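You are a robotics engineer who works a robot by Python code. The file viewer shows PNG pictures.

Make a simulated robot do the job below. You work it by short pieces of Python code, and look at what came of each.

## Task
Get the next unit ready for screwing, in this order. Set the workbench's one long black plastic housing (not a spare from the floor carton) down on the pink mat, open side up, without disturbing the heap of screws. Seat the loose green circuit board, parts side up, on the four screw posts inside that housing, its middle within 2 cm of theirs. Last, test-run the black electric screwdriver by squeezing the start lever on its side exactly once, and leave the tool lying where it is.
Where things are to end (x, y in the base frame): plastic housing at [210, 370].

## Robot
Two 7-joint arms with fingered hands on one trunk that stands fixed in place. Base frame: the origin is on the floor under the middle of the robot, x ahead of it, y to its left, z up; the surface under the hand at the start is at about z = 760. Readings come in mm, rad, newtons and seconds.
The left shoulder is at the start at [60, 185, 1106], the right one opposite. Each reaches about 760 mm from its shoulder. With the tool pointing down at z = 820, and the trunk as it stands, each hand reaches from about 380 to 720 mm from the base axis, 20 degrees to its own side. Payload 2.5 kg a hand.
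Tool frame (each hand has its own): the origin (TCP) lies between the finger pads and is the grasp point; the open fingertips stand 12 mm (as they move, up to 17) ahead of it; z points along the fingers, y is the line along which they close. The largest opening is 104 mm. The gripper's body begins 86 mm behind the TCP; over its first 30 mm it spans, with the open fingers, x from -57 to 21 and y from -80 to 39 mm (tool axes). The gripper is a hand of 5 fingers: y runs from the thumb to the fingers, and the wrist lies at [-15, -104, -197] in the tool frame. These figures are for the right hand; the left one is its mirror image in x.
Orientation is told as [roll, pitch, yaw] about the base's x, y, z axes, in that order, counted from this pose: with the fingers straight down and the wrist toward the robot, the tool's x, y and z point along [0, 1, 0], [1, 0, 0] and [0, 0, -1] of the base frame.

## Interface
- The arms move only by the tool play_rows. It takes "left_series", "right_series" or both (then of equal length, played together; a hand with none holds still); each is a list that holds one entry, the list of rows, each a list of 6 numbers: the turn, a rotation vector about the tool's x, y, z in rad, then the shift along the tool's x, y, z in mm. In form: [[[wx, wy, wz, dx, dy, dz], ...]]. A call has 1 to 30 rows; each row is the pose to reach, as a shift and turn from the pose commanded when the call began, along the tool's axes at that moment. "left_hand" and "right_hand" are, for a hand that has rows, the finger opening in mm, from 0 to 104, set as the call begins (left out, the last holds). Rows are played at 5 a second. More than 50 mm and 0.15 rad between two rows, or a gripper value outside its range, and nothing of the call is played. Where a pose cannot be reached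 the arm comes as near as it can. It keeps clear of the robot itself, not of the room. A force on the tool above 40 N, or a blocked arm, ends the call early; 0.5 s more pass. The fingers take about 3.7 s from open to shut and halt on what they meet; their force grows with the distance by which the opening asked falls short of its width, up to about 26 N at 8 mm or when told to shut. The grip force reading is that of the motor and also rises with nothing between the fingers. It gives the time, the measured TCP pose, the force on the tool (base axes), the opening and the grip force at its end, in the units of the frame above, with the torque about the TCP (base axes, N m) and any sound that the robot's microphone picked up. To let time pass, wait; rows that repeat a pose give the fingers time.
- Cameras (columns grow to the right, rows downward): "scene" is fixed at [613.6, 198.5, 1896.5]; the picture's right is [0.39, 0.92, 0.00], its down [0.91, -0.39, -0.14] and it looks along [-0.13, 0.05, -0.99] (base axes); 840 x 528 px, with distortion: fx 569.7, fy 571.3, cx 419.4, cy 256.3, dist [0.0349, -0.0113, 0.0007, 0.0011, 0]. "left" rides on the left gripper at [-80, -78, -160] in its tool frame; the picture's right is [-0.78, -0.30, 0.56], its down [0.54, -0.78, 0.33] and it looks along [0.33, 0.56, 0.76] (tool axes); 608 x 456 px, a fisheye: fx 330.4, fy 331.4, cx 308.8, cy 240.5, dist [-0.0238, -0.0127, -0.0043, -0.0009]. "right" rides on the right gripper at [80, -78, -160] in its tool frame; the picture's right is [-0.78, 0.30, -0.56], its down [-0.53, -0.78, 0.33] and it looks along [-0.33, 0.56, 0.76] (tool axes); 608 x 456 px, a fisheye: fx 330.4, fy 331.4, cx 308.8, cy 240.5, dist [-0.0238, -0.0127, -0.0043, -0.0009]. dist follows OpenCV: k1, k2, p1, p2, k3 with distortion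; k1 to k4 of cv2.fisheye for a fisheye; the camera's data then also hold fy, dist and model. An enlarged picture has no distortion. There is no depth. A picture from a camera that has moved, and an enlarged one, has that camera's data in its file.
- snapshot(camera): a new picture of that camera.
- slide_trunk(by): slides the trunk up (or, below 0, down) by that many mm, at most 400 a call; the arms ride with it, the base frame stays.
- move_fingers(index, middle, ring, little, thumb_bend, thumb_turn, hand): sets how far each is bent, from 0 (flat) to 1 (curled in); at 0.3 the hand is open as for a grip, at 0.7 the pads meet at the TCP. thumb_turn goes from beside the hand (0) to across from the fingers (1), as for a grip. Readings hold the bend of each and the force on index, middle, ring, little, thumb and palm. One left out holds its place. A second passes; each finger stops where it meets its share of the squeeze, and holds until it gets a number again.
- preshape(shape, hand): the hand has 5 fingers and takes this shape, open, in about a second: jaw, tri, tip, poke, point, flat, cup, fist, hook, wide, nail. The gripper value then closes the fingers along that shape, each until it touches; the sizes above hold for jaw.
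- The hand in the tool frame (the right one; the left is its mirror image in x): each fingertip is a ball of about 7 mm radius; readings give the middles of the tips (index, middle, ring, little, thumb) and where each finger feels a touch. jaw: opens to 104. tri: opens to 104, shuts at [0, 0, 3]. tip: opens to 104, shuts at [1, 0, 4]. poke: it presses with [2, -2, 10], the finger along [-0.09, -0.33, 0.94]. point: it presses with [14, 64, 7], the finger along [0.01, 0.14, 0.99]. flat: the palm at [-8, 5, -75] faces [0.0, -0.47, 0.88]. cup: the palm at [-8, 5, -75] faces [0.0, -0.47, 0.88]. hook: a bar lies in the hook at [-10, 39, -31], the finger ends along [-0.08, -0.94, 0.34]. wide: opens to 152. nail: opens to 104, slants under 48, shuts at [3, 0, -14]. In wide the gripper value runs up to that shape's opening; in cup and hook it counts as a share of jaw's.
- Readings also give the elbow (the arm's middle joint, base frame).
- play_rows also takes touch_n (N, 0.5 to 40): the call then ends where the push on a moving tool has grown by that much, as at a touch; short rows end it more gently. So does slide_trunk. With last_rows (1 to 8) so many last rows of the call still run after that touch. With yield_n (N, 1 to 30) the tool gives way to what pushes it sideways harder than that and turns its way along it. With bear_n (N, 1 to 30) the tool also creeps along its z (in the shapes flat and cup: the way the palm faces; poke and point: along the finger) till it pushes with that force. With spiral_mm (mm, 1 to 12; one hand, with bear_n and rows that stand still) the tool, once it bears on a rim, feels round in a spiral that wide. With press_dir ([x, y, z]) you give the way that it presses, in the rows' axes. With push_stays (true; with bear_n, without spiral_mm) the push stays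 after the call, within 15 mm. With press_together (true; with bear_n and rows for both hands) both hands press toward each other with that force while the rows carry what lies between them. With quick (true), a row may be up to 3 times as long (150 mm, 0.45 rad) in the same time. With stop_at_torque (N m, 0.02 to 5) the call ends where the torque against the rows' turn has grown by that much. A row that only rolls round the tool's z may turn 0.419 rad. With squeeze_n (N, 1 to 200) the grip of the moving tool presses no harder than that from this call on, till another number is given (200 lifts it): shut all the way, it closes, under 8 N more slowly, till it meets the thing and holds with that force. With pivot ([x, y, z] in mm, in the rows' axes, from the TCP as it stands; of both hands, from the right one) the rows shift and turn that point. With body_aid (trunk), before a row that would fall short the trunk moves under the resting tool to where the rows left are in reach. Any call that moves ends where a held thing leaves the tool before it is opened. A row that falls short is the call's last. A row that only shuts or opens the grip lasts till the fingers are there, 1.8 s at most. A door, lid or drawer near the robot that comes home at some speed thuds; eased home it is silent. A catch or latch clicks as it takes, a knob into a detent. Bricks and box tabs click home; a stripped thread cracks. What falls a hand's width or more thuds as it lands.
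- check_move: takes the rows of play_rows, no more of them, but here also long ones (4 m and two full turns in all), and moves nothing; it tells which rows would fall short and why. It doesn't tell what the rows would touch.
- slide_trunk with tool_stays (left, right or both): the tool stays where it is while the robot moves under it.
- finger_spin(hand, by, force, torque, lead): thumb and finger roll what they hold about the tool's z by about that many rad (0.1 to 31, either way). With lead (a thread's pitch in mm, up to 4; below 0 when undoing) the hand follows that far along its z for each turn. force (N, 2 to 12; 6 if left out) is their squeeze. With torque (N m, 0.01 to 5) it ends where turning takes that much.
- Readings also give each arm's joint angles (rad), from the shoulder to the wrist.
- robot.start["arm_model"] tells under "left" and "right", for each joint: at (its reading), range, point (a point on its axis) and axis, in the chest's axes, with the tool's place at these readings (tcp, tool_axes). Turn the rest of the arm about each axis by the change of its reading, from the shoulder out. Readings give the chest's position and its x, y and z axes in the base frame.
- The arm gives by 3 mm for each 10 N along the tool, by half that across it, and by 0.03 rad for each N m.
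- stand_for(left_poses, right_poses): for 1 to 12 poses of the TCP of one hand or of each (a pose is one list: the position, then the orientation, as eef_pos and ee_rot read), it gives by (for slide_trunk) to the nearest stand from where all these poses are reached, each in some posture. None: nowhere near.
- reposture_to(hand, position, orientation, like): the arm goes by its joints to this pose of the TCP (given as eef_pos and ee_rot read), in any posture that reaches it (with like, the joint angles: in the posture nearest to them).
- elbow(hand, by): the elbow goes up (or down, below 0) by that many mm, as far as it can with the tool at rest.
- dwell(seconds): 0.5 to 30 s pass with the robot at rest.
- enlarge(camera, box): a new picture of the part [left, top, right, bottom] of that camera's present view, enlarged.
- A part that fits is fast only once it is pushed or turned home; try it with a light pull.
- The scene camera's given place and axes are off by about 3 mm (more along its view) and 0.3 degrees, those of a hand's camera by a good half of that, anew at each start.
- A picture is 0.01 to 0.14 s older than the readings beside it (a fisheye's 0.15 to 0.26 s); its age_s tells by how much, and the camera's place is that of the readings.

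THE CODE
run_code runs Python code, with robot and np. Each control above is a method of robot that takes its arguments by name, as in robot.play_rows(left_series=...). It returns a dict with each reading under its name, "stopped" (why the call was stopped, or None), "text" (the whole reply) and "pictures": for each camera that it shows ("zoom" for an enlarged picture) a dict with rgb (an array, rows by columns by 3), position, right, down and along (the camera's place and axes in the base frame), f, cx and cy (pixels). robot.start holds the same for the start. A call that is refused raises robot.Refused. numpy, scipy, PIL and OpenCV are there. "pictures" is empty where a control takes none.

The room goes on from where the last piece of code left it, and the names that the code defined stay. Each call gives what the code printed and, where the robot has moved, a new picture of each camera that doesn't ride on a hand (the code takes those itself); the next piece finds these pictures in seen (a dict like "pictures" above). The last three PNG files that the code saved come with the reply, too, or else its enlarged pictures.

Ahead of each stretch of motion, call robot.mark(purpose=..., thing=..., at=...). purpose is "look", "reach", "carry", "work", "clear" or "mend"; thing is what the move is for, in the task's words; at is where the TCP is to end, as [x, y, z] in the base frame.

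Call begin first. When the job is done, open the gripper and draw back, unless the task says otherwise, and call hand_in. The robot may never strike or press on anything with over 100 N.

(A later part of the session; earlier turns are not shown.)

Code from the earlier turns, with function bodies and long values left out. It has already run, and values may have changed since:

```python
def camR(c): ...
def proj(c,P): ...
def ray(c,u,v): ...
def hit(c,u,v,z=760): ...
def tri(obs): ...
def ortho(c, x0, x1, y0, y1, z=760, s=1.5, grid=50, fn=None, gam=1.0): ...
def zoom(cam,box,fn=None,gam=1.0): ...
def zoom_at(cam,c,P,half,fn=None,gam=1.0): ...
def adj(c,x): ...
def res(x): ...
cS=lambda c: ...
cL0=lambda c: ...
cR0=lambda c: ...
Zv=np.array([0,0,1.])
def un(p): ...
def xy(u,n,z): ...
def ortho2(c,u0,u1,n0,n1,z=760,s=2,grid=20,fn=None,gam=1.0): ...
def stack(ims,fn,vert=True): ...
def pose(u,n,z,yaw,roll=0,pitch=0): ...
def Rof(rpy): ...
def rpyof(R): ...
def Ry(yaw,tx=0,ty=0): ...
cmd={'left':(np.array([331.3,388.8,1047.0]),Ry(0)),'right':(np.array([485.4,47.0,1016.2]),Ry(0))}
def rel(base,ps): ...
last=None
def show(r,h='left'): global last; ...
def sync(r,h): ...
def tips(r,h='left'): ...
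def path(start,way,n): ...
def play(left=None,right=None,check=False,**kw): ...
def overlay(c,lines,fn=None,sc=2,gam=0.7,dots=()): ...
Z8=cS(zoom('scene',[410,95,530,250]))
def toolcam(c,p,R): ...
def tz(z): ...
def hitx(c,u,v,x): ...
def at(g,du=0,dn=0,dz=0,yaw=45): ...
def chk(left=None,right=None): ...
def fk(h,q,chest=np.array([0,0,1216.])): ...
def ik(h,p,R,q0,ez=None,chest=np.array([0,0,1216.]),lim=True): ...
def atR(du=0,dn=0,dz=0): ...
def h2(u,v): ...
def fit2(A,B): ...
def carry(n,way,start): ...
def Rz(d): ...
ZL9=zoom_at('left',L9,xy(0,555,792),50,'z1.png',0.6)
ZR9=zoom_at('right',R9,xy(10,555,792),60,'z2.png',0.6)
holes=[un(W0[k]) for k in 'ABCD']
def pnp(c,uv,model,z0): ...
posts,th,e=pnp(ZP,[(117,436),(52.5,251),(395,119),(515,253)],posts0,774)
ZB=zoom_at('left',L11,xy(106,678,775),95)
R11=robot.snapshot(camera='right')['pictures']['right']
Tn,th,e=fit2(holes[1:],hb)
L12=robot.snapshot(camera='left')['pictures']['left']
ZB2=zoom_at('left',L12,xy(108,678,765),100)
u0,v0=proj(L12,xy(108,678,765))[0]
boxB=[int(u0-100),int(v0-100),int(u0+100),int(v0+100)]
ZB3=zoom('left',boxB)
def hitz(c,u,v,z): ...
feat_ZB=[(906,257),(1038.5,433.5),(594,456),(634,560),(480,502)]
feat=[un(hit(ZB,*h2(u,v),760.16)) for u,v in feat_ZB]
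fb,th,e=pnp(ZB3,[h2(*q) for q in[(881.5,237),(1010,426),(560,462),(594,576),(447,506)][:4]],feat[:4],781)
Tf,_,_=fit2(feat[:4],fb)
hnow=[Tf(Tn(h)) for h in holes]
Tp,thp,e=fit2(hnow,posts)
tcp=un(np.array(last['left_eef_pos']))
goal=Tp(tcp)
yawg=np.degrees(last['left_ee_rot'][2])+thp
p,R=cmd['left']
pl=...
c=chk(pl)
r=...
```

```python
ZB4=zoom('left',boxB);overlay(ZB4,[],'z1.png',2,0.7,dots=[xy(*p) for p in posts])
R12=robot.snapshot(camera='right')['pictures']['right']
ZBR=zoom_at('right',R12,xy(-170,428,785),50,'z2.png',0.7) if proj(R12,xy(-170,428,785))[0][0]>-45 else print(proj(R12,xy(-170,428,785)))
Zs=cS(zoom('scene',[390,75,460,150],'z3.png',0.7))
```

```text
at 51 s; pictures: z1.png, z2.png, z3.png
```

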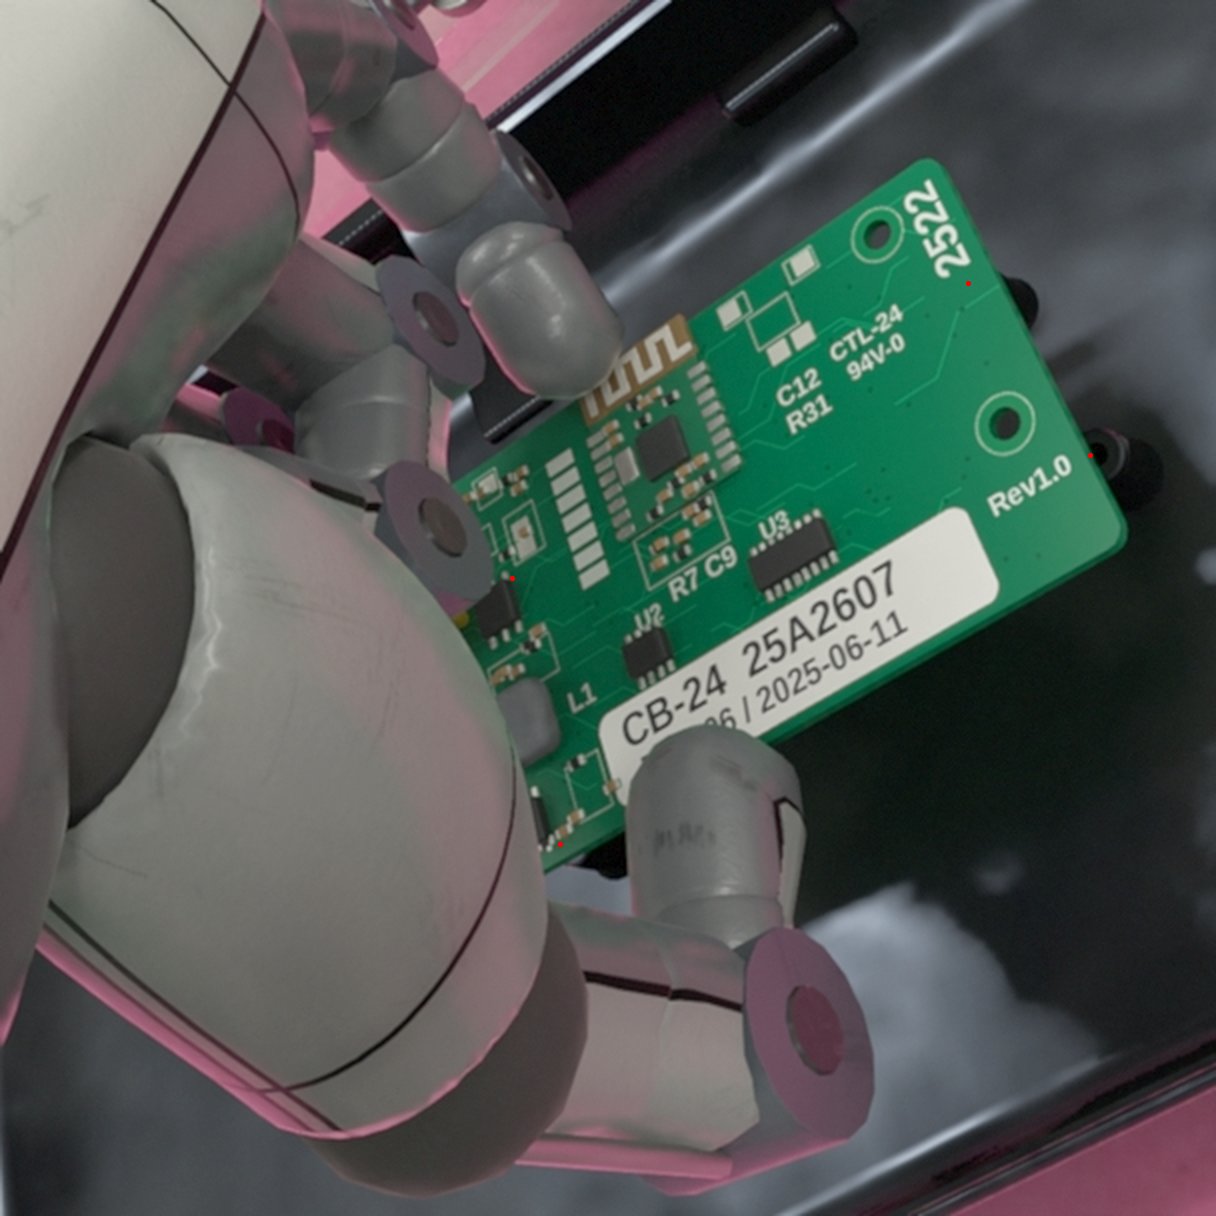

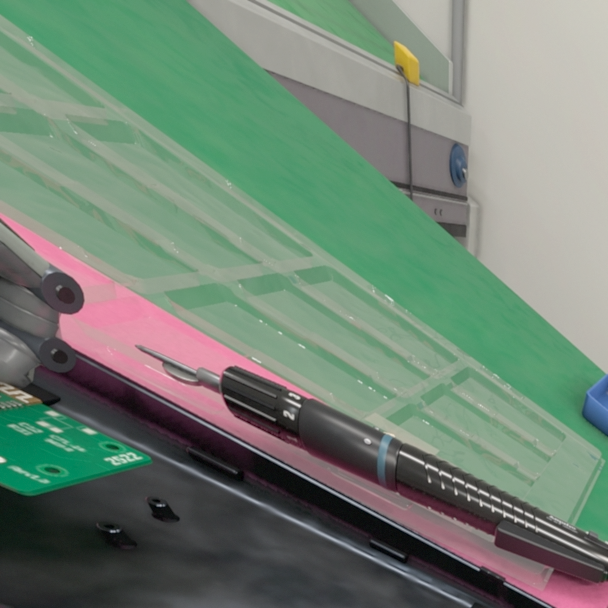

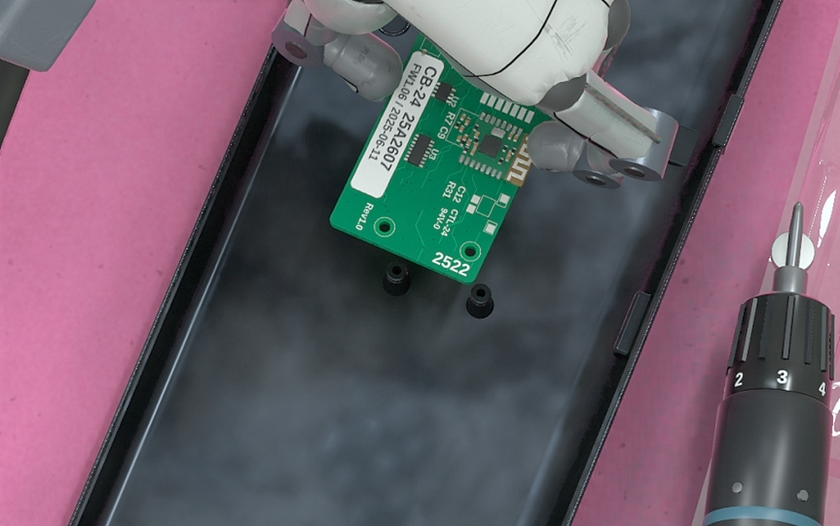

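```python
D_,e1=tri([(ZB4,*h2(1005,423)),(Zs,385,227),(ZBR,52,469)]);C_,e2=tri([(ZB4,*h2(877,234)),(Zs,470,251),(ZBR,110,446)])
P4_,e3=tri([(ZB4,*h2(1098,453)),(Zs,396,270),(ZBR,108,526)])
print(un(D_),un(C_),un(P4_),e1,e2,e3);print('P4-D',un(P4_-D_))
for nm,c,a,b in(('left',ZB4,h2(1005,423),h2(1098,453)),('scene D',Zs,(385,227),(396,270)),('scene C',Zs,(470,251),(480,293))):
    print(nm,un(hit(c,*b,776.5)-hit(c,*a,801.8)))
d1=un(hit(Zs,470,251,801.8)-hit(Zs,385,227,801.8));d2=un(hit(Zs,480,293,776.5)-hit(Zs,396,270,776.5));print(np.degrees(np.arctan2(d2[1],d2[0])-np.arctan2(d1[1],d1[0])))
e=un(hit(Zs,330,222,801.8)-hit(Zs,424,36,801.3));print('board edge angle',np.degrees(np.arctan2(e[1],e[0])))
e=un(hit(Zs,70,525,781)-hit(Zs,272,45,781));print('housing angle',np.degrees(np.arctan2(e[1],e[0])))
print(un(cmd['left'][0]))
```

```text
[-130.907  411.593  805.109] [-133.67   436.618  804.364] [-130.712  415.45   776.769] [1.7064023623208562, 0.9876261344196785, 1.179262230394458] [1.66994439375426, 0.9185736330430919, 1.363849993348728] [1.1801511926208432, 0.8209728878593836, 0.7616216229141806]
P4-D [  0.195   3.856 -28.34 ]
left [  0.977   3.245 -25.3  ]
scene D [  1.148   4.095 -25.3  ]
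scene C [  0.914   4.248 -25.3  ]
0.49243848153333664
board edge angle -3.6531184119753344
housing angle 0.35503659750883587
[-171.73   424.375  790.   ]
at 51 s; pictures: none, as the robot has not moved
```

```python
r=play(path(cmd['left'],[(xy(-171.5,426.0,779),Ry(43.7)),(xy(-171.5,426.0,769.5),Ry(43.7))],5),touch_n=3);print(tips(r))
ZB5=zoom('left',boxB);overlay(ZB5,[],'z1.png',2,0.7,dots=[xy(*p) for p in posts])
u_,v_=proj(R12,xy(-150,428,778))[0];print(u_,v_)
ZBR=zoom('right',[0,int(v_-20),12,int(v_+40)],'z2.png',0.7)
Zs2=cS(zoom('scene',[390,75,460,150]))
overlay(Zs2,[],'z3.png',2,0.7,dots=[hit(Zs,396,270,776.5)+1.6*Zv,hit(Zs,480,293,776.5)+1.6*Zv])
```

```text
t 52.6 stopped None
left pos [178.9 423.1 769.7] un [-172.675  425.678  769.7  ] rot [ 0.286  0.115 43.316] F [0.0, -0.4, -0.9] T [0.02, 0.0, -0.03]
 width 39.7 grip 4.7 ff [4.6, 0.0, 0.0, 0.1, 4.6, 0.0] tips [[-2.6, 27.5, -13.1], [9.4, -1.4, -56.5], [25.2, -4.4, -62.9], [37.5, -6.3, -69.2], [-1.5, -28.0, -15.0]]
 q [-0.869, 0.141, 0.881, 2.386, 0.51, -1.141, 0.337] elbow [-134.3, 236.8, 934.7] chest [-0.8, 0.4, 1117.7]
  EXTRA left_touch [[2.4, 22.9, -7.5], None, None, None, [3.1, -21.7, -7.4]]
  EXTRA left joints allow a turn about the tool's z of [4.189, -4.538]
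[[-169.202  453.114  782.732]
 [-181.827  424.66   826.249]
 [-197.676  422.138  832.734]
 [-209.994  420.612  839.099]
 [-171.923  397.674  784.748]]
-16.288892610613743 116.75693632530567
at 54 s; pictures: scene, z1.png, z2.png, z3.png
```

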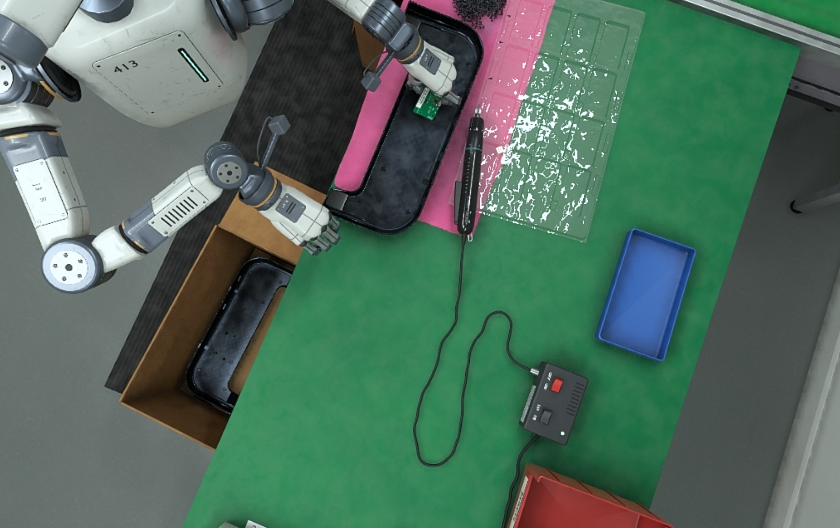

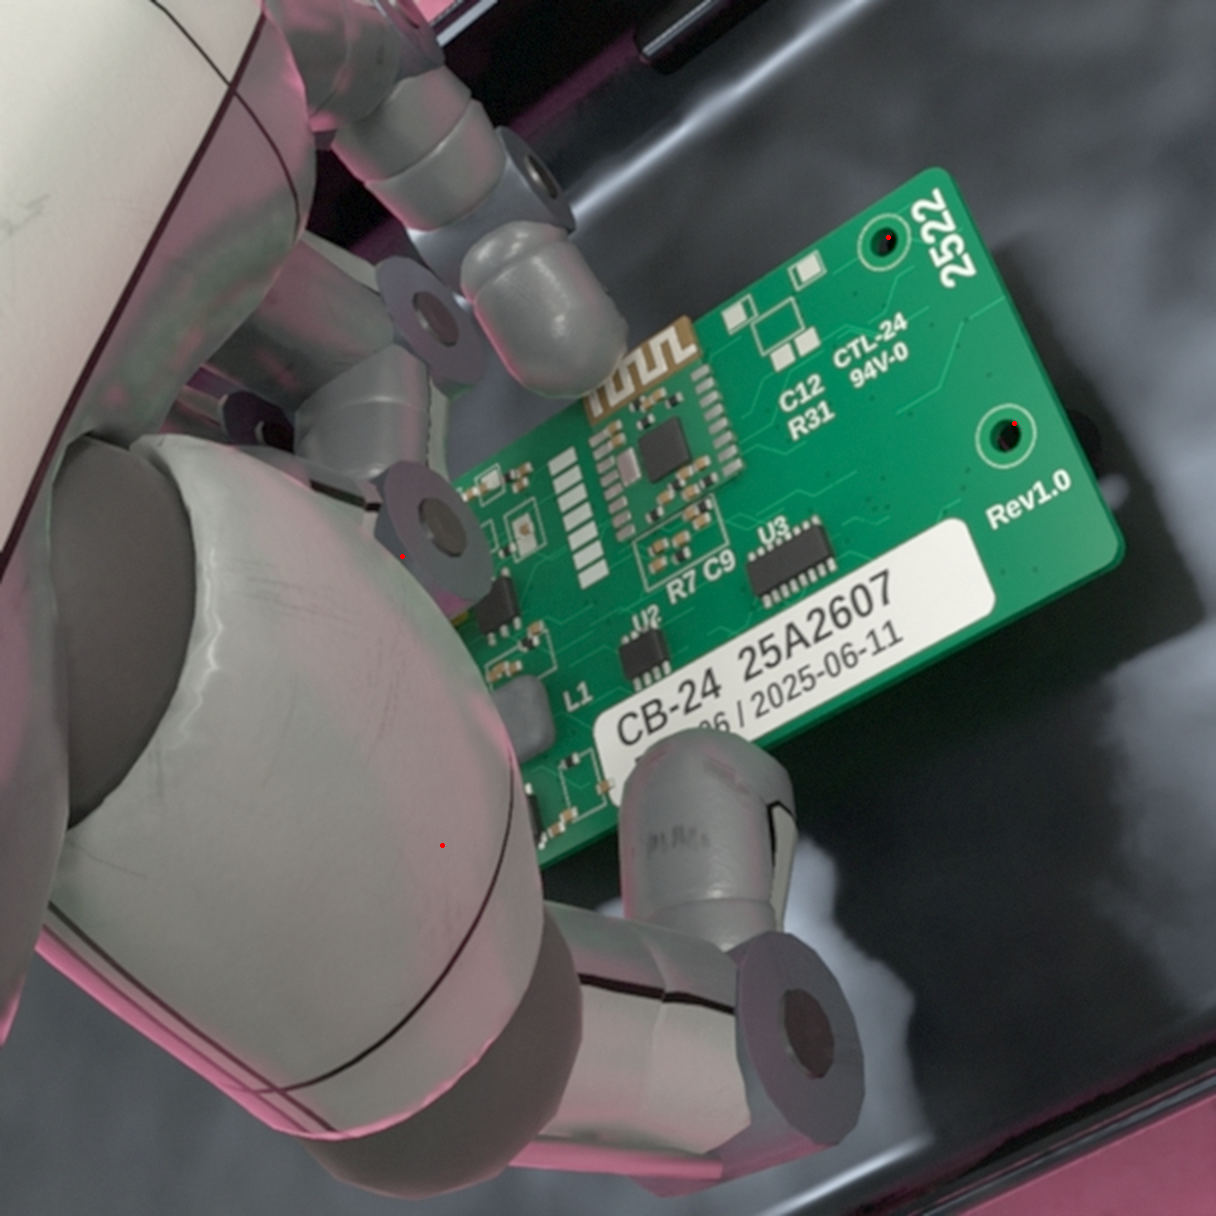

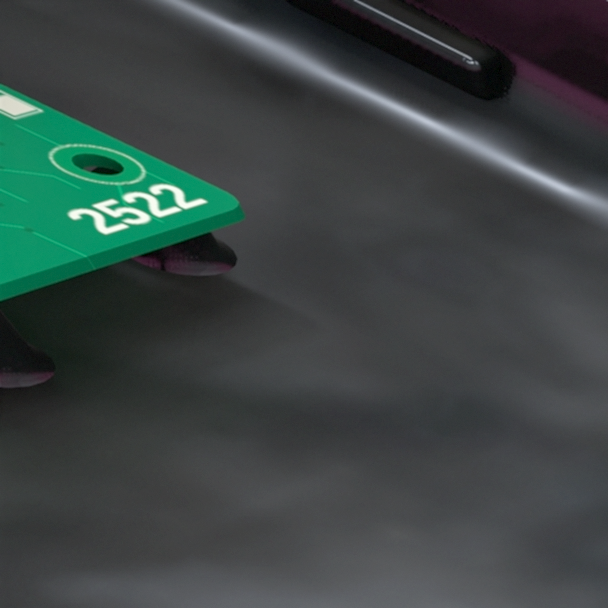

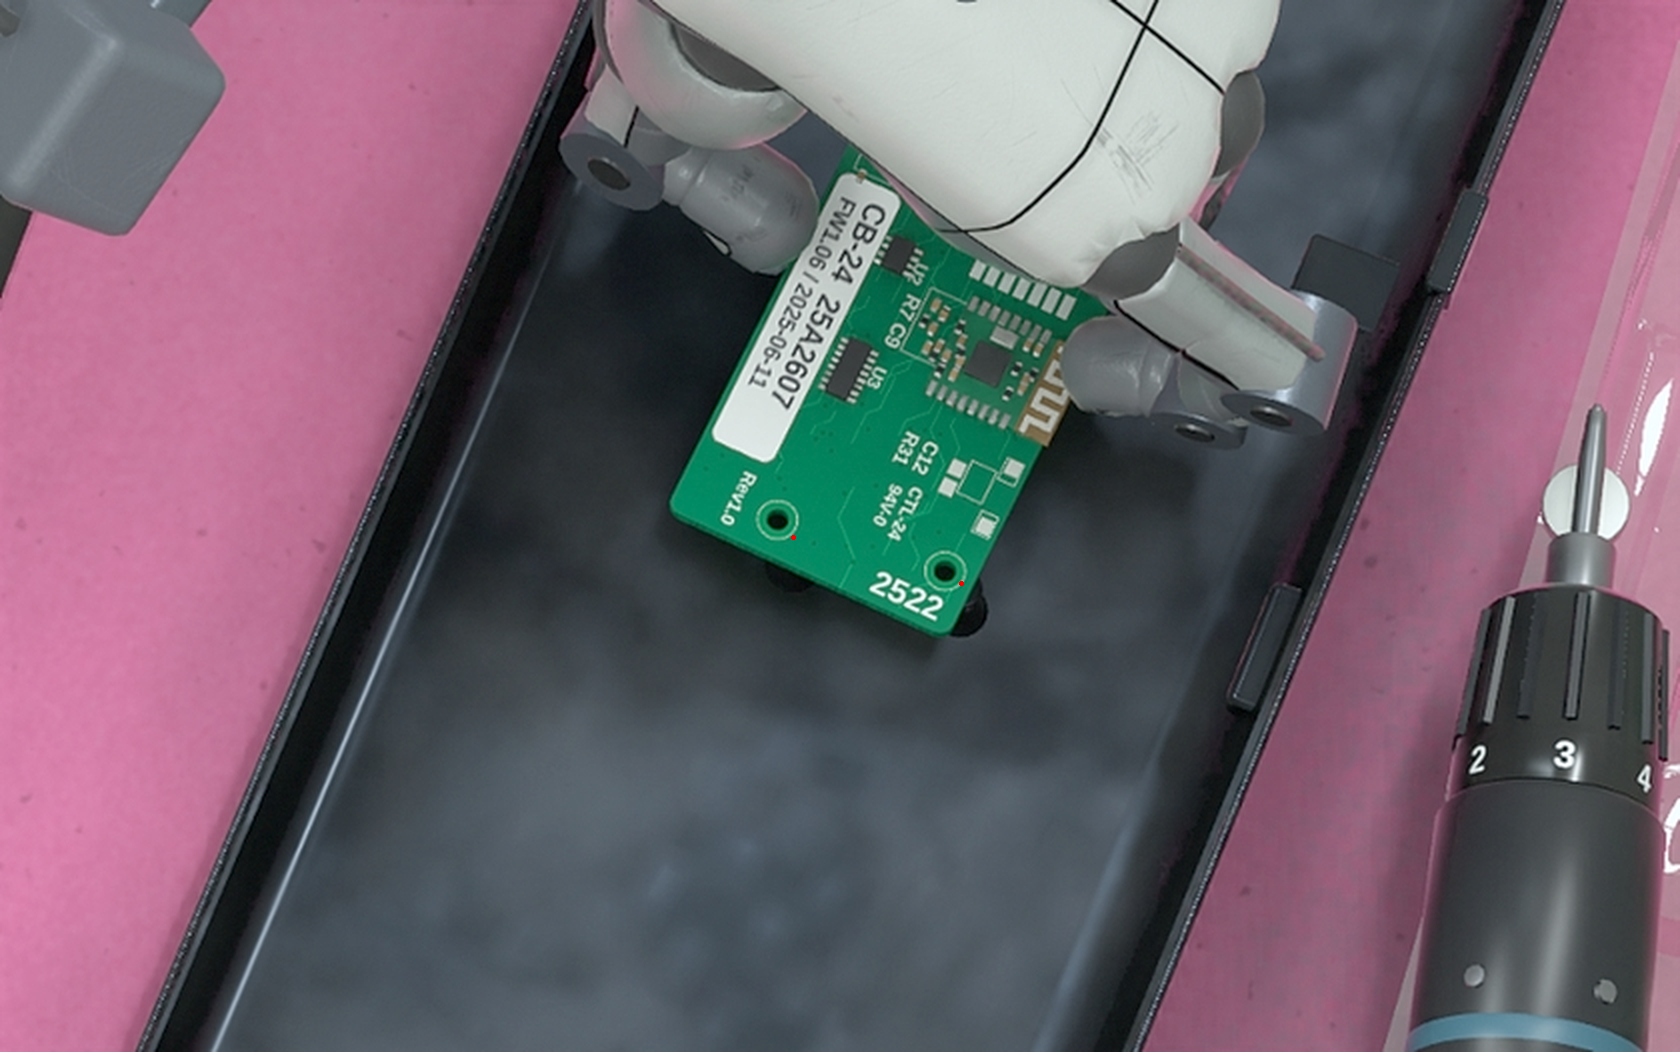

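```python
r=play(path(cmd['left'],[(xy(-171.5,427.3,767.3),Ry(45.1))],2),touch_n=3);print(tips(r))
ZB5=zoom('left',boxB);overlay(ZB5,[],'z1.png',2,0.7)
ZBR=zoom('right',[0,int(v_-30),4,int(v_+70)],'z2.png',0.5)
Zs2=cS(zoom('scene',[390,75,460,150]))
overlay(Zs2,[],'z3.png',2,0.7,dots=[hit(Zs,396,270,776.5)+1.6*Zv,hit(Zs,480,293,776.5)+1.6*Zv])
```

```text
t 58.4 stopped None
left pos [179.8 422.6 768.6] un [-171.686  425.961  768.6  ] rot [ 0.172  0.115 44.805] F [0.5, 0.3, 2.2] T [0.0, 0.02, 0.04]
 width 40.2 grip 4.7 ff [5.4, 0.1, 0.0, 0.0, 5.7, 0.0] tips [[-1.9, 27.1, -13.7], [9.4, -1.4, -56.5], [25.2, -4.4, -62.9], [37.5, -6.3, -69.2], [-2.5, -28.4, -15.2]]
 q [-0.852, 0.133, 0.873, 2.384, 0.48, -1.152, 0.358] elbow [-130.6, 237.3, 932.0] chest [-0.8, 0.3, 1117.7]
  EXTRA left_touch [[2.7, 21.8, -7.8], None, None, None, [1.3, -23.5, -6.9]]
  EXTRA left joints allow a turn about the tool's z of [4.189, -4.538]
[[-169.652  453.082  782.24 ]
 [-180.92   424.706  825.131]
 [-196.711  421.772  831.584]
 [-208.998  419.927  837.925]
 [-169.236  397.583  783.849]]
at 60 s; pictures: scene, z1.png, z2.png, z3.png
```

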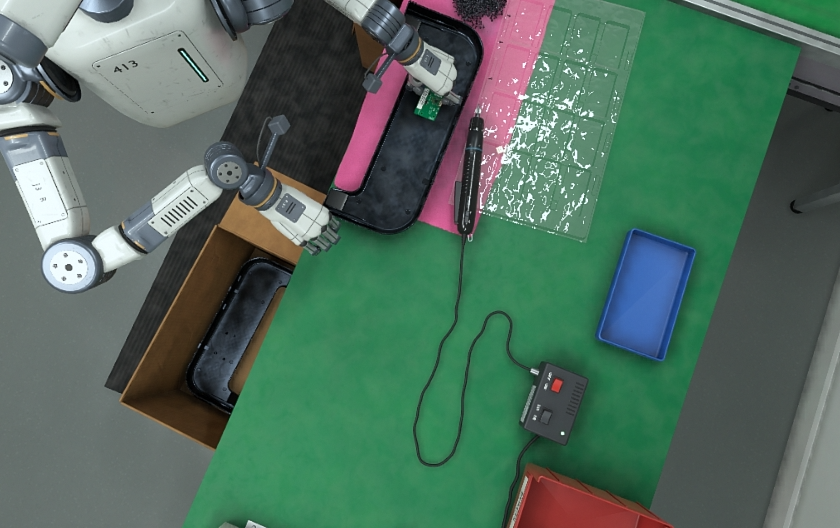

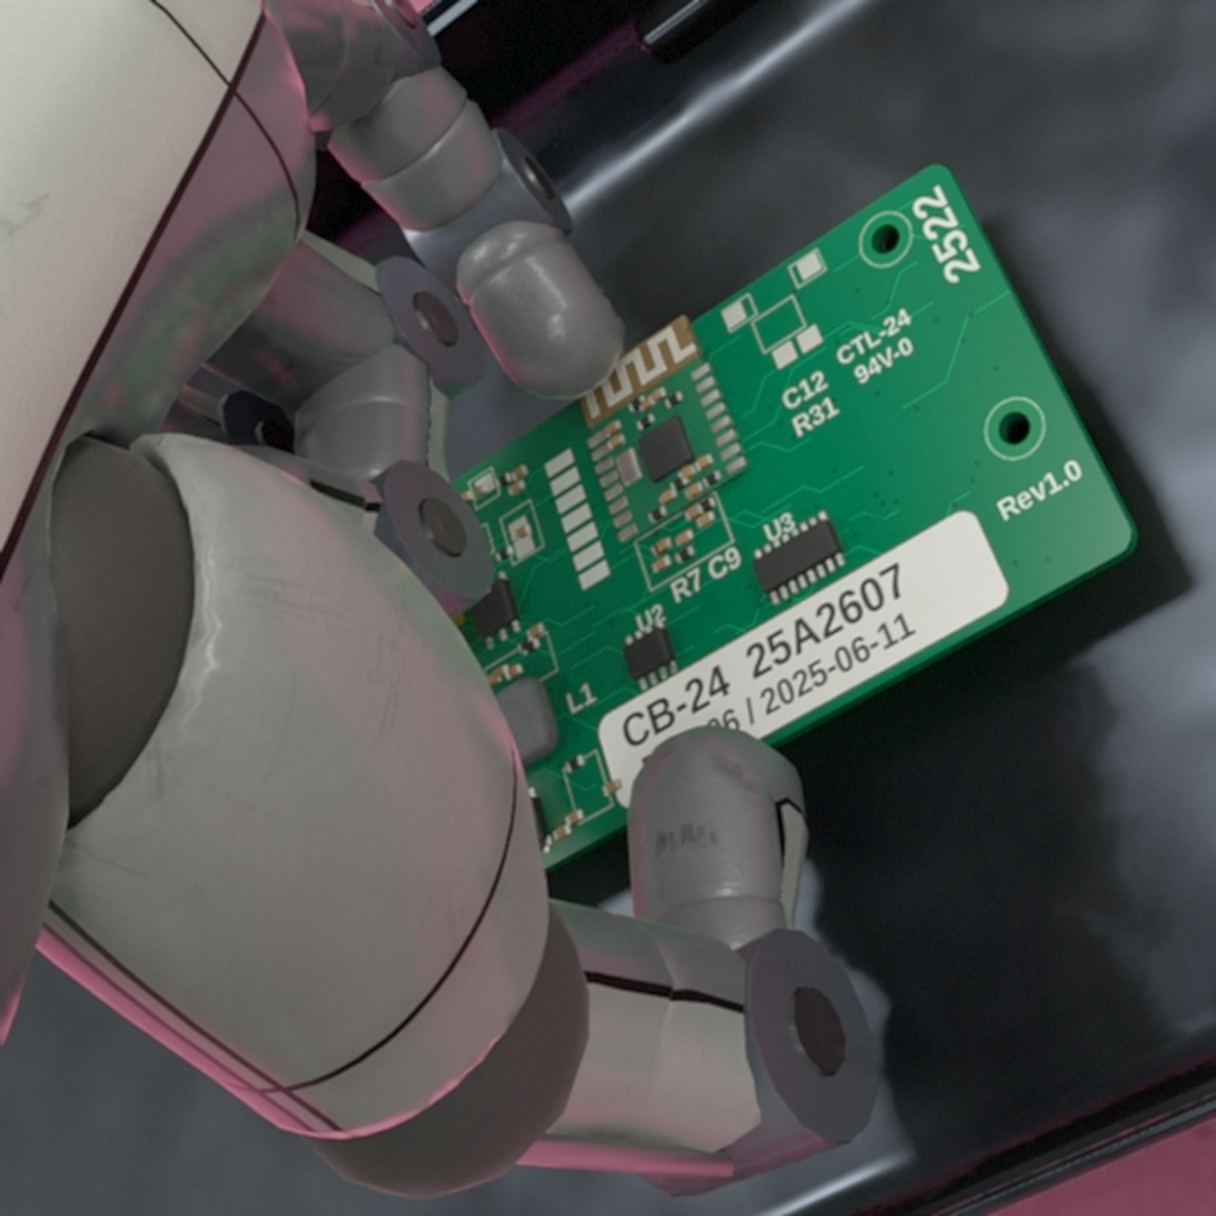

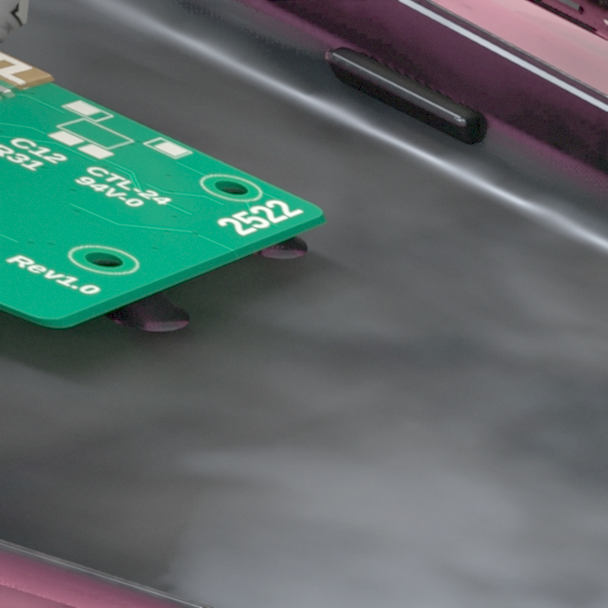

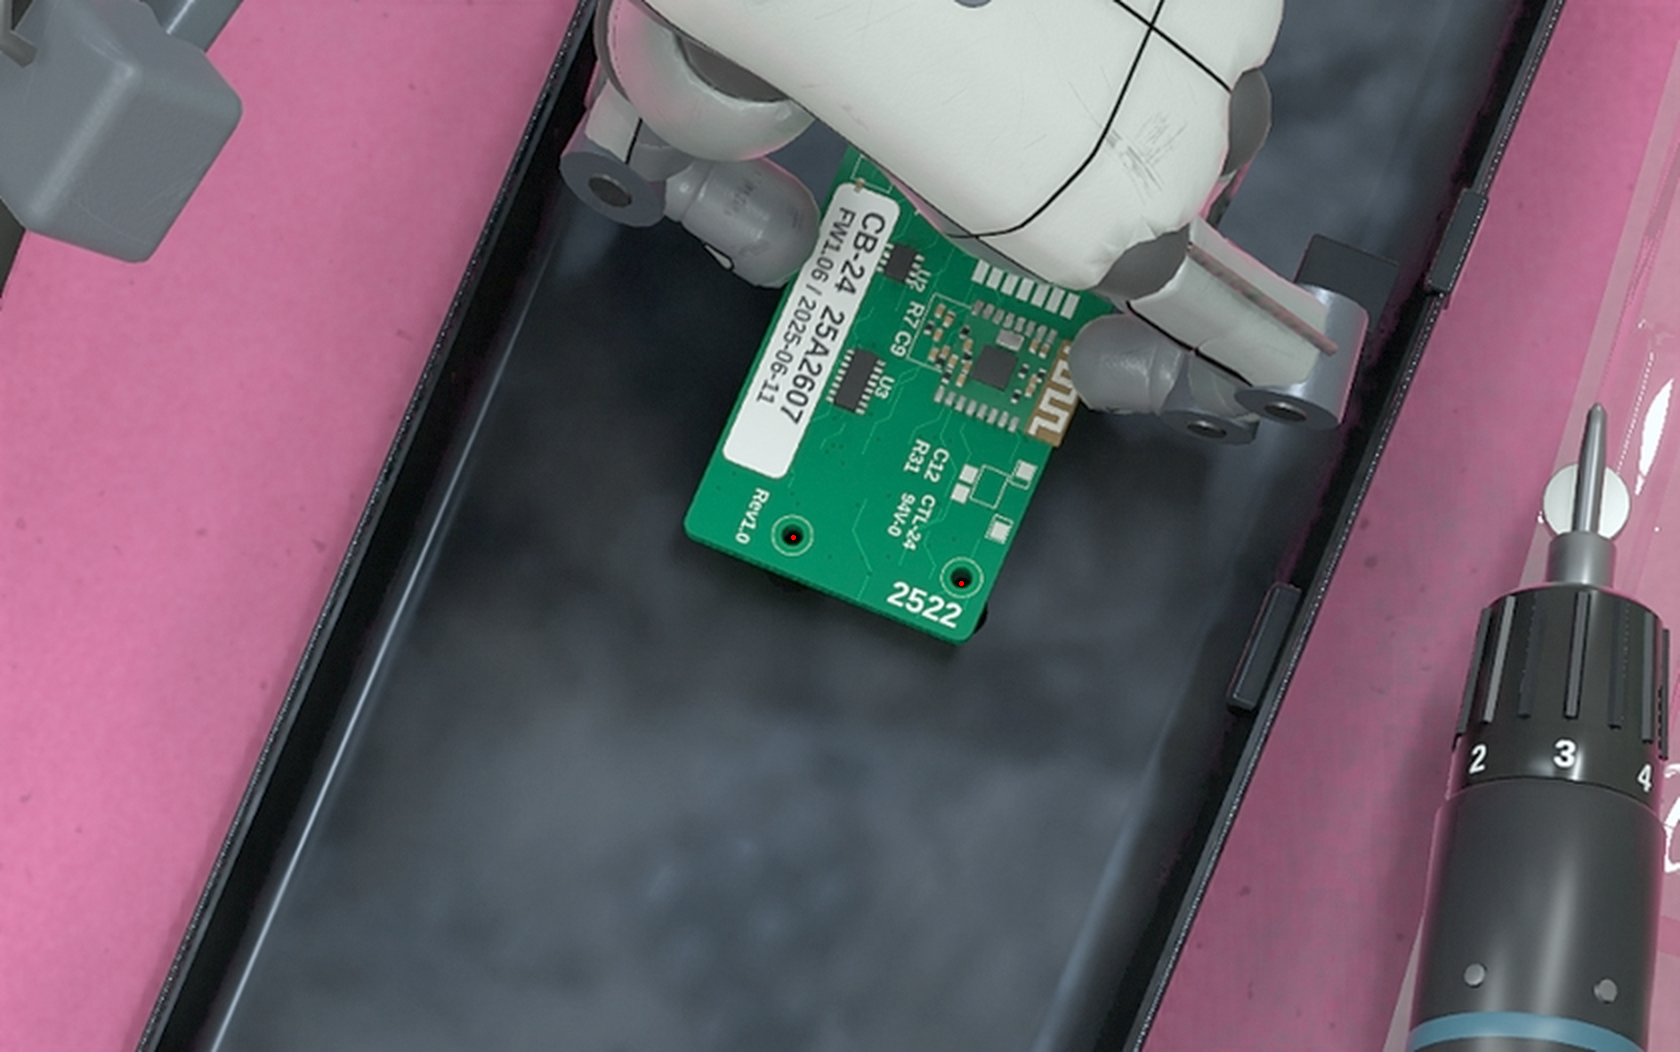

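```python
for nm,o in {'lever top corner':[(ZL9,224,485),(ZR9,198,275)],'lever bottom corner':[(ZL9,212,526),(ZR9,160,340)],'hinge top':[(ZL9,428,256),(ZR9,478,420)]}.items():
    p,e=tri(o);print(nm,un(p),e)
robot.mark(purpose='clear',thing='green circuit board',at=[float(v) for v in xy(-130,465,850)])
r=play([cmd['left']],left_hand=51);print(tips(r))
if max(r['left_finger forces'])<0.6 and r['left_width']>47:
    p,R=cmd['left']
    pl=path(cmd['left'],[(p+22*Zv,R),(xy(-160,437,820),Ry(46)),(xy(-125,470,850),Ry(49))],7)
    c=chk(pl);print(c)
    if c.startswith('every'): r=play(pl)
Zs3=cS(zoom('scene',[390,65,470,140]))
overlay(Zs3,[],'z3.png',2,0.7,dots=[hit(Zs,396,270,776.5)+1.6*Zv,hit(Zs,480,293,776.5)+1.6*Zv])
L14=robot.snapshot(camera='left')['pictures']['left']
overlay(L14,[],'l.png',dots=[xy(*p)+1.6*Zv for p in posts])
ortho2(Z8,-220,100,470,630,z=792,s=5,grid=10,fn='o1.png',gam=0.7)
```

```text
lever top corner [-20.599 531.876 802.41 ] [1.396499750435209, 1.396700727569129]
lever bottom corner [-18.814 532.956 785.761] [1.4538807437480799, 1.4541104294842793]
hinge top [ 56.508 558.873 801.962] [1.385043918415501, 1.3853221848676558]
t 60.9 stopped None
left pos [179.3 421.7 767.7] un [-171.403  424.971  767.7  ] rot [ 0.172  0.115 44.805] F [-0.1, -0.3, 1.1] T [0.01, 0.01, -0.02]
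 width 50.6 grip 0.0 ff [0.1, 0.0, 0.0, 0.1, 0.0, 0.0] tips [[0.0, 32.4, -11.6], [8.2, -1.8, -47.5], [24.8, -5.9, -56.9], [36.2, -7.9, -63.0], [-0.3, -33.4, -11.8]]
 q [-0.852, 0.131, 0.873, 2.382, 0.478, -1.15, 0.356] elbow [-130.8, 234.6, 931.6] chest [-0.8, 0.4, 1117.7]
  EXTRA left_mean force [-0.1, -0.01, 0.83]
  EXTRA right_mean force [-0.05, 0.1, 0.15]
  EXTRA left joints allow a turn about the tool's z of [4.189, -4.538]
[[-171.258  457.394  779.235]
 [-179.466  423.294  815.228]
 [-196.051  419.269  824.686]
 [-207.44   417.32   830.824]
 [-171.181  391.594  779.566]]
every row is in reach
t 62.7 stopped None
left pos [243.  419.6 848.3] un [-124.875  468.529  848.3  ] rot [ 0.286  0.    49.045] F [-0.6, -0.6, 0.1] T [0.01, -0.01, -0.01]
 width 50.6 grip 0.0 ff [0.1, 0.0, 0.0, 0.0, 0.1, 0.0] tips [[0.5, 33.3, -12.3], [9.0, -3.7, -46.9], [25.1, -7.1, -54.8], [36.9, -8.7, -61.9], [-0.3, -33.4, -11.8]]
 q [-0.611, 0.478, 0.864, 2.496, 0.476, -1.644, 0.661] elbow [-62.2, 322.2, 921.7] chest [-0.7, 0.4, 1117.7]
  EXTRA left joints allow a turn about the tool's z of [4.189, -0.524]
at 63 s; pictures: scene, z3.png, l.png, o1.png
```

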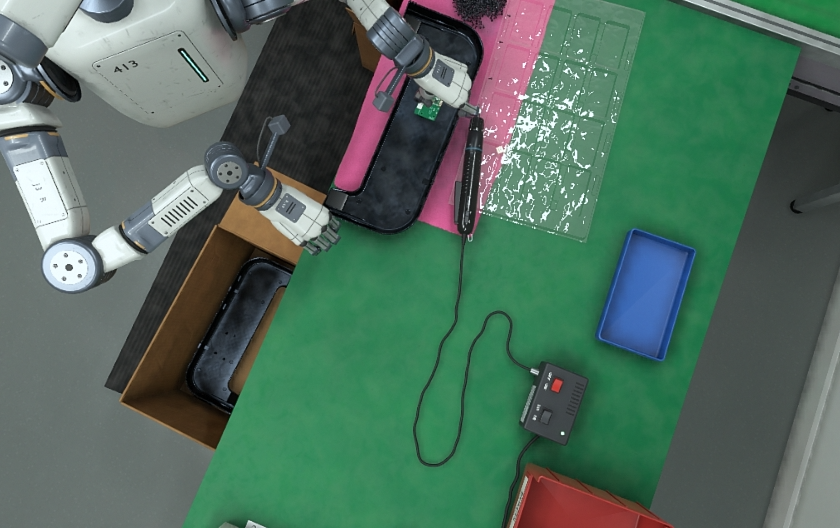

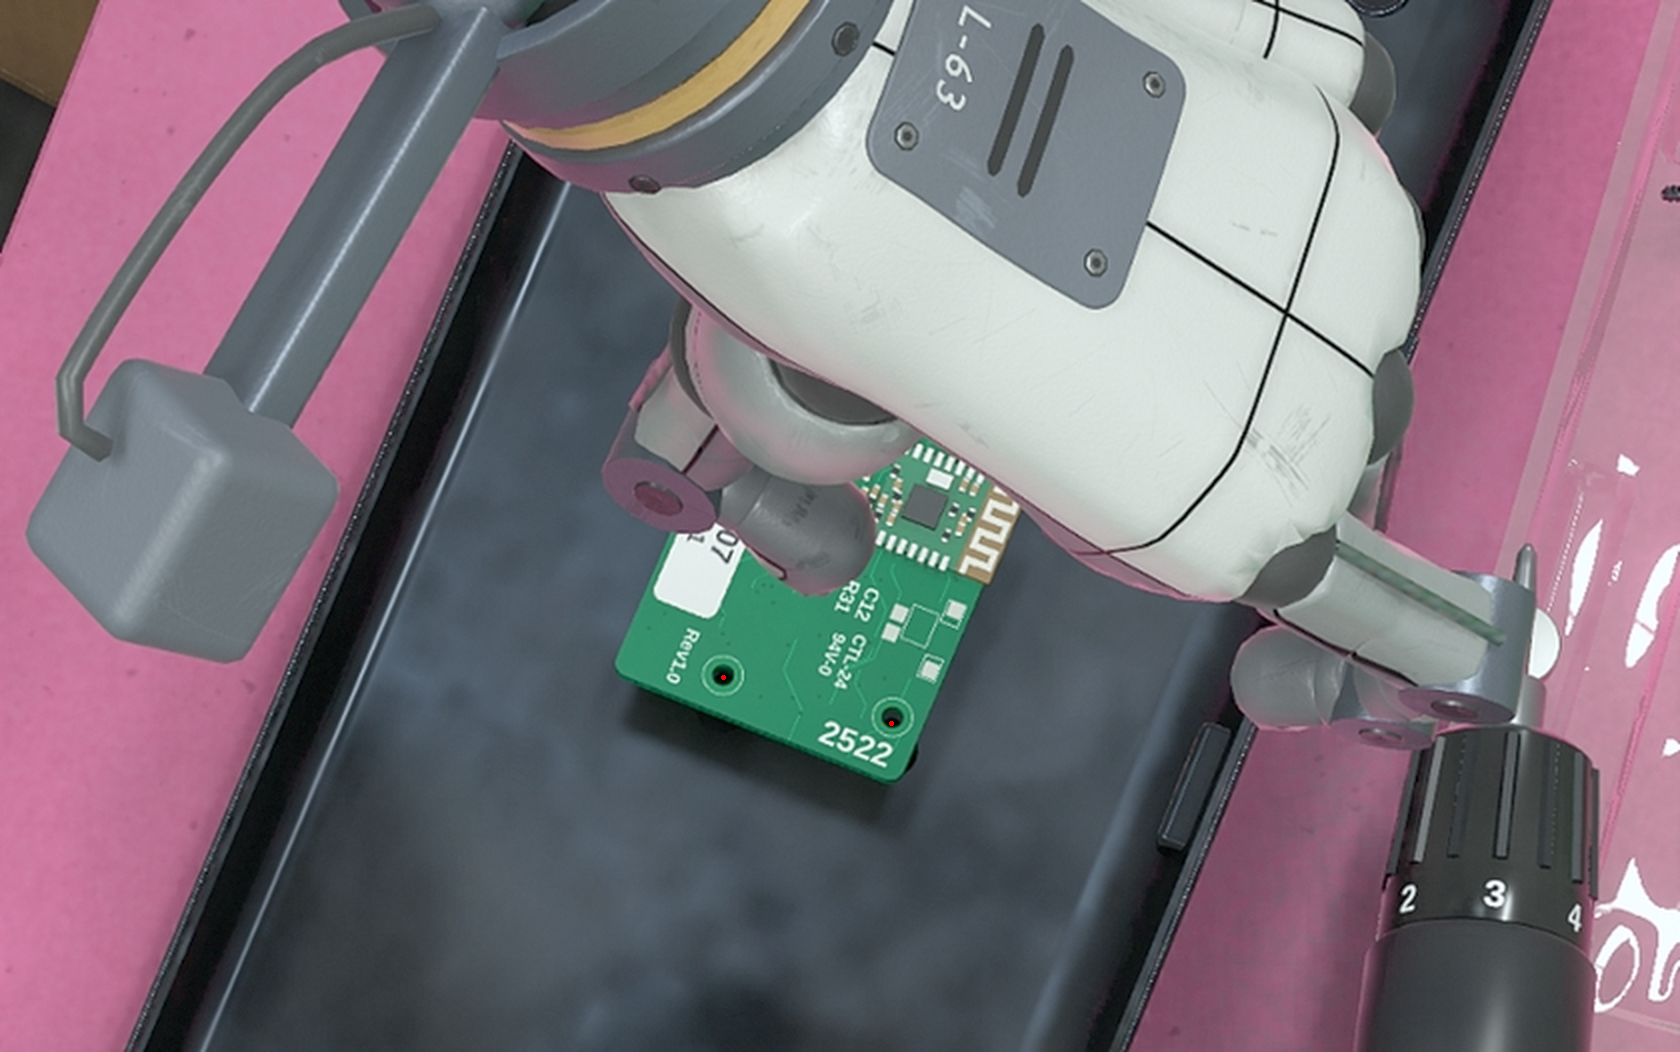

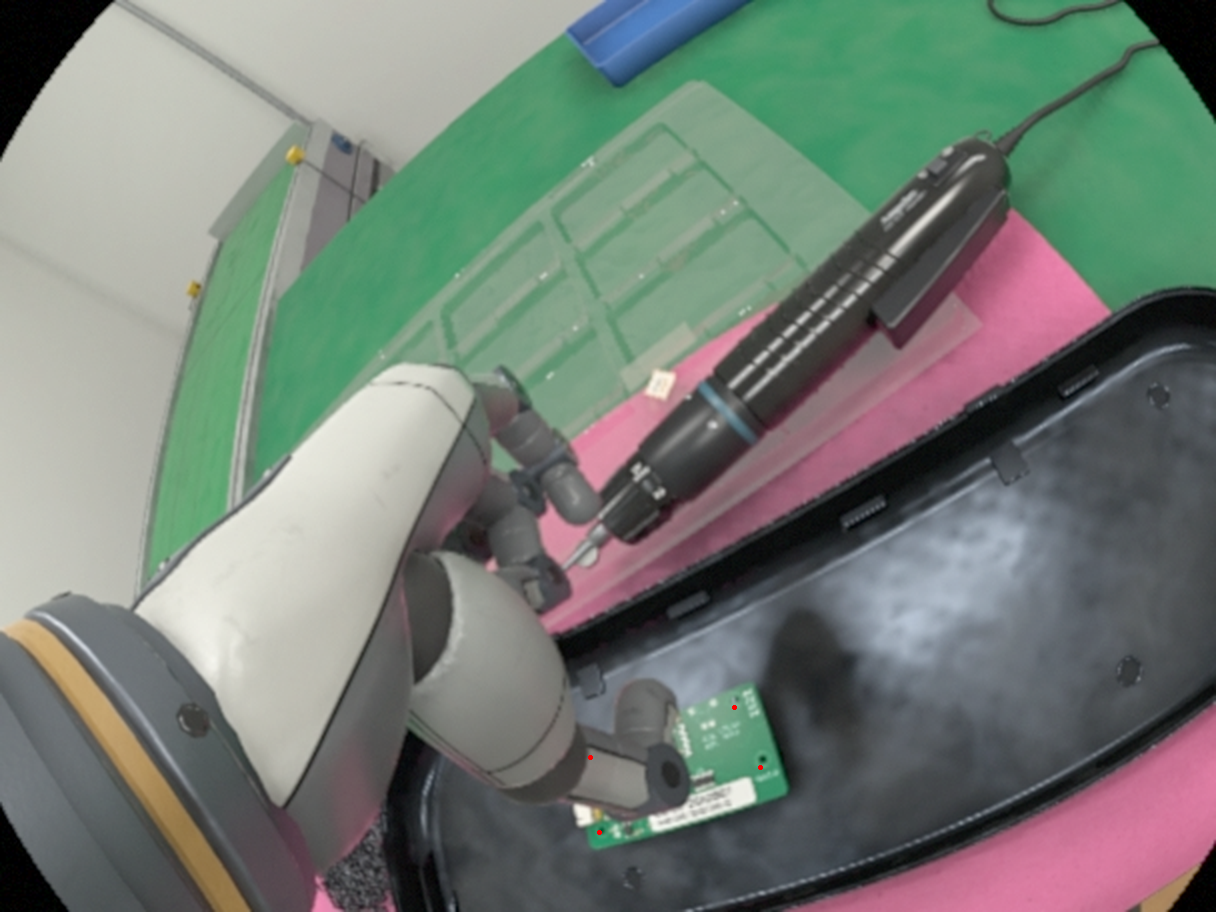

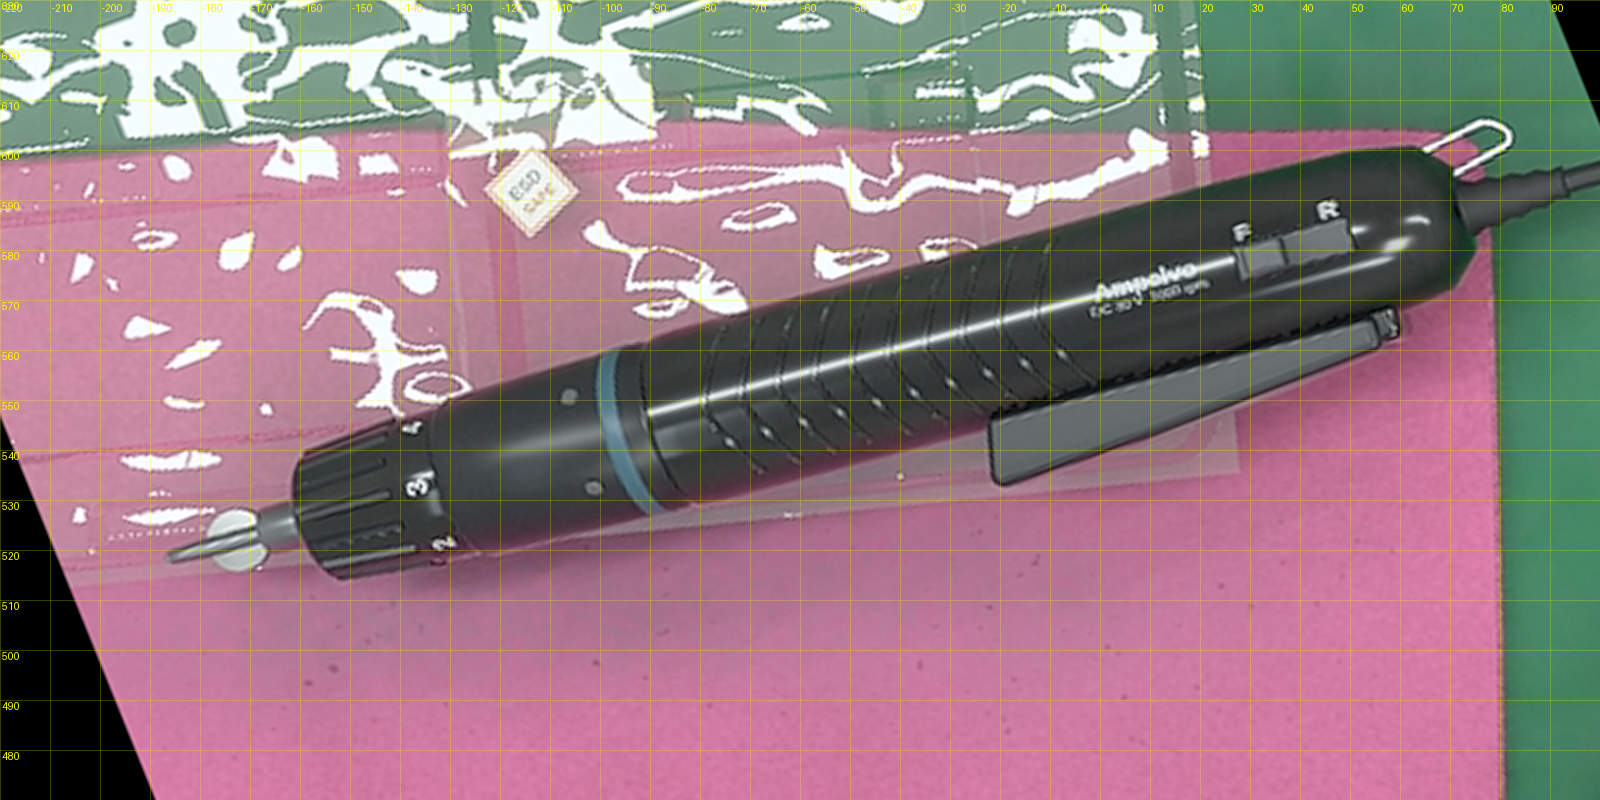

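```python
SD=np.array([-14.0,560.2,796]);RS=Ry(59.7)
robot.mark(purpose='reach',thing='start lever of the electric screwdriver',at=[float(v) for v in xy(*SD)])
r=robot.preshape(shape='tri',hand='left');show(r)
pl=path(cmd['left'],[(xy(-45,535,850),Ry(57)),(xy(*SD)+34*Zv,RS)],8)
c=chk(pl+[(xy(*SD),RS)]);print(c)
if c.startswith('every'):
    r=play(pl,left_hand=64);print(tips(r))
```

```text
t 63.6 stopped None
left pos [242.9 419.6 848.3] un [-124.946  468.458  848.3  ] rot [ 0.172 -0.057 49.045] F [-0.1, 0.2, 0.4] T [0.02, 0.02, 0.01]
 width 95.4 grip 0.2 ff [0.0, 0.0, 0.0, 0.1, 0.1, 0.0] tips [[-5.9, 57.3, 2.6], [9.0, 52.6, 3.0], [25.1, -7.1, -54.8], [36.9, -8.7, -61.9], [-0.4, -57.9, 1.7]]
 q [-0.613, 0.476, 0.866, 2.496, 0.478, -1.641, 0.66] elbow [-62.0, 321.1, 920.0] chest [-0.8, 0.4, 1117.7]
every row is in reach
t 65.8 stopped None
left pos [384.6 405.4 829.5] un [-14.708 558.614 829.5  ] rot [ 0.286  0.057 59.53 ] F [-0.9, 0.9, 0.4] T [-0.02, 0.0, 0.02]
 width 63.3 grip 0.1 ff [0.1, 0.0, 0.0, 0.0, 0.0, 0.0] tips [[-9.3, 38.6, 4.8], [9.8, 39.0, 4.2], [25.1, -7.1, -54.8], [36.9, -8.7, -61.9], [-0.2, -39.9, 3.1]]
 q [0.038, 0.716, 0.148, 2.063, 0.182, -1.803, 1.044] elbow [88.9, 364.8, 913.8] chest [-0.8, 0.4, 1116.9]
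  EXTRA left joints allow a turn about the tool's z of [4.014, -0.349]
[[-15.412 598.302 824.615]
 [-33.998 593.899 825.31 ]
 [-36.972 545.566 884.432]
 [-47.96  541.073 891.592]
 [ -4.518 520.034 826.439]]
at 66 s; pictures: scene
```

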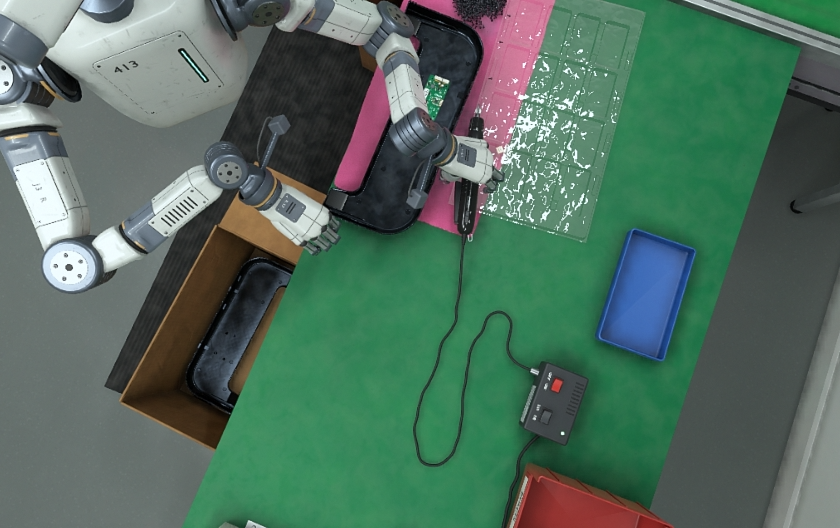

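```python
L15=robot.snapshot(camera='left')['pictures']['left']
ZD=zoom_at('left',L15,xy(0,555,800),110)
overlay(ZD,[],'z1.png',2,0.6,dots=[xy(-20,533,800.5),xy(-20,533,784.5),xy(-8,537.3,792.5),xy(56,560,800.5),xy(32.5,584,809)])
z=zoom('scene',[515,355,595,450],'z2.png')
z=zoom('scene',[395,65,470,130],'z3.png',0.7)
```

```text
at 66 s; pictures: z1.png, z2.png, z3.png
```

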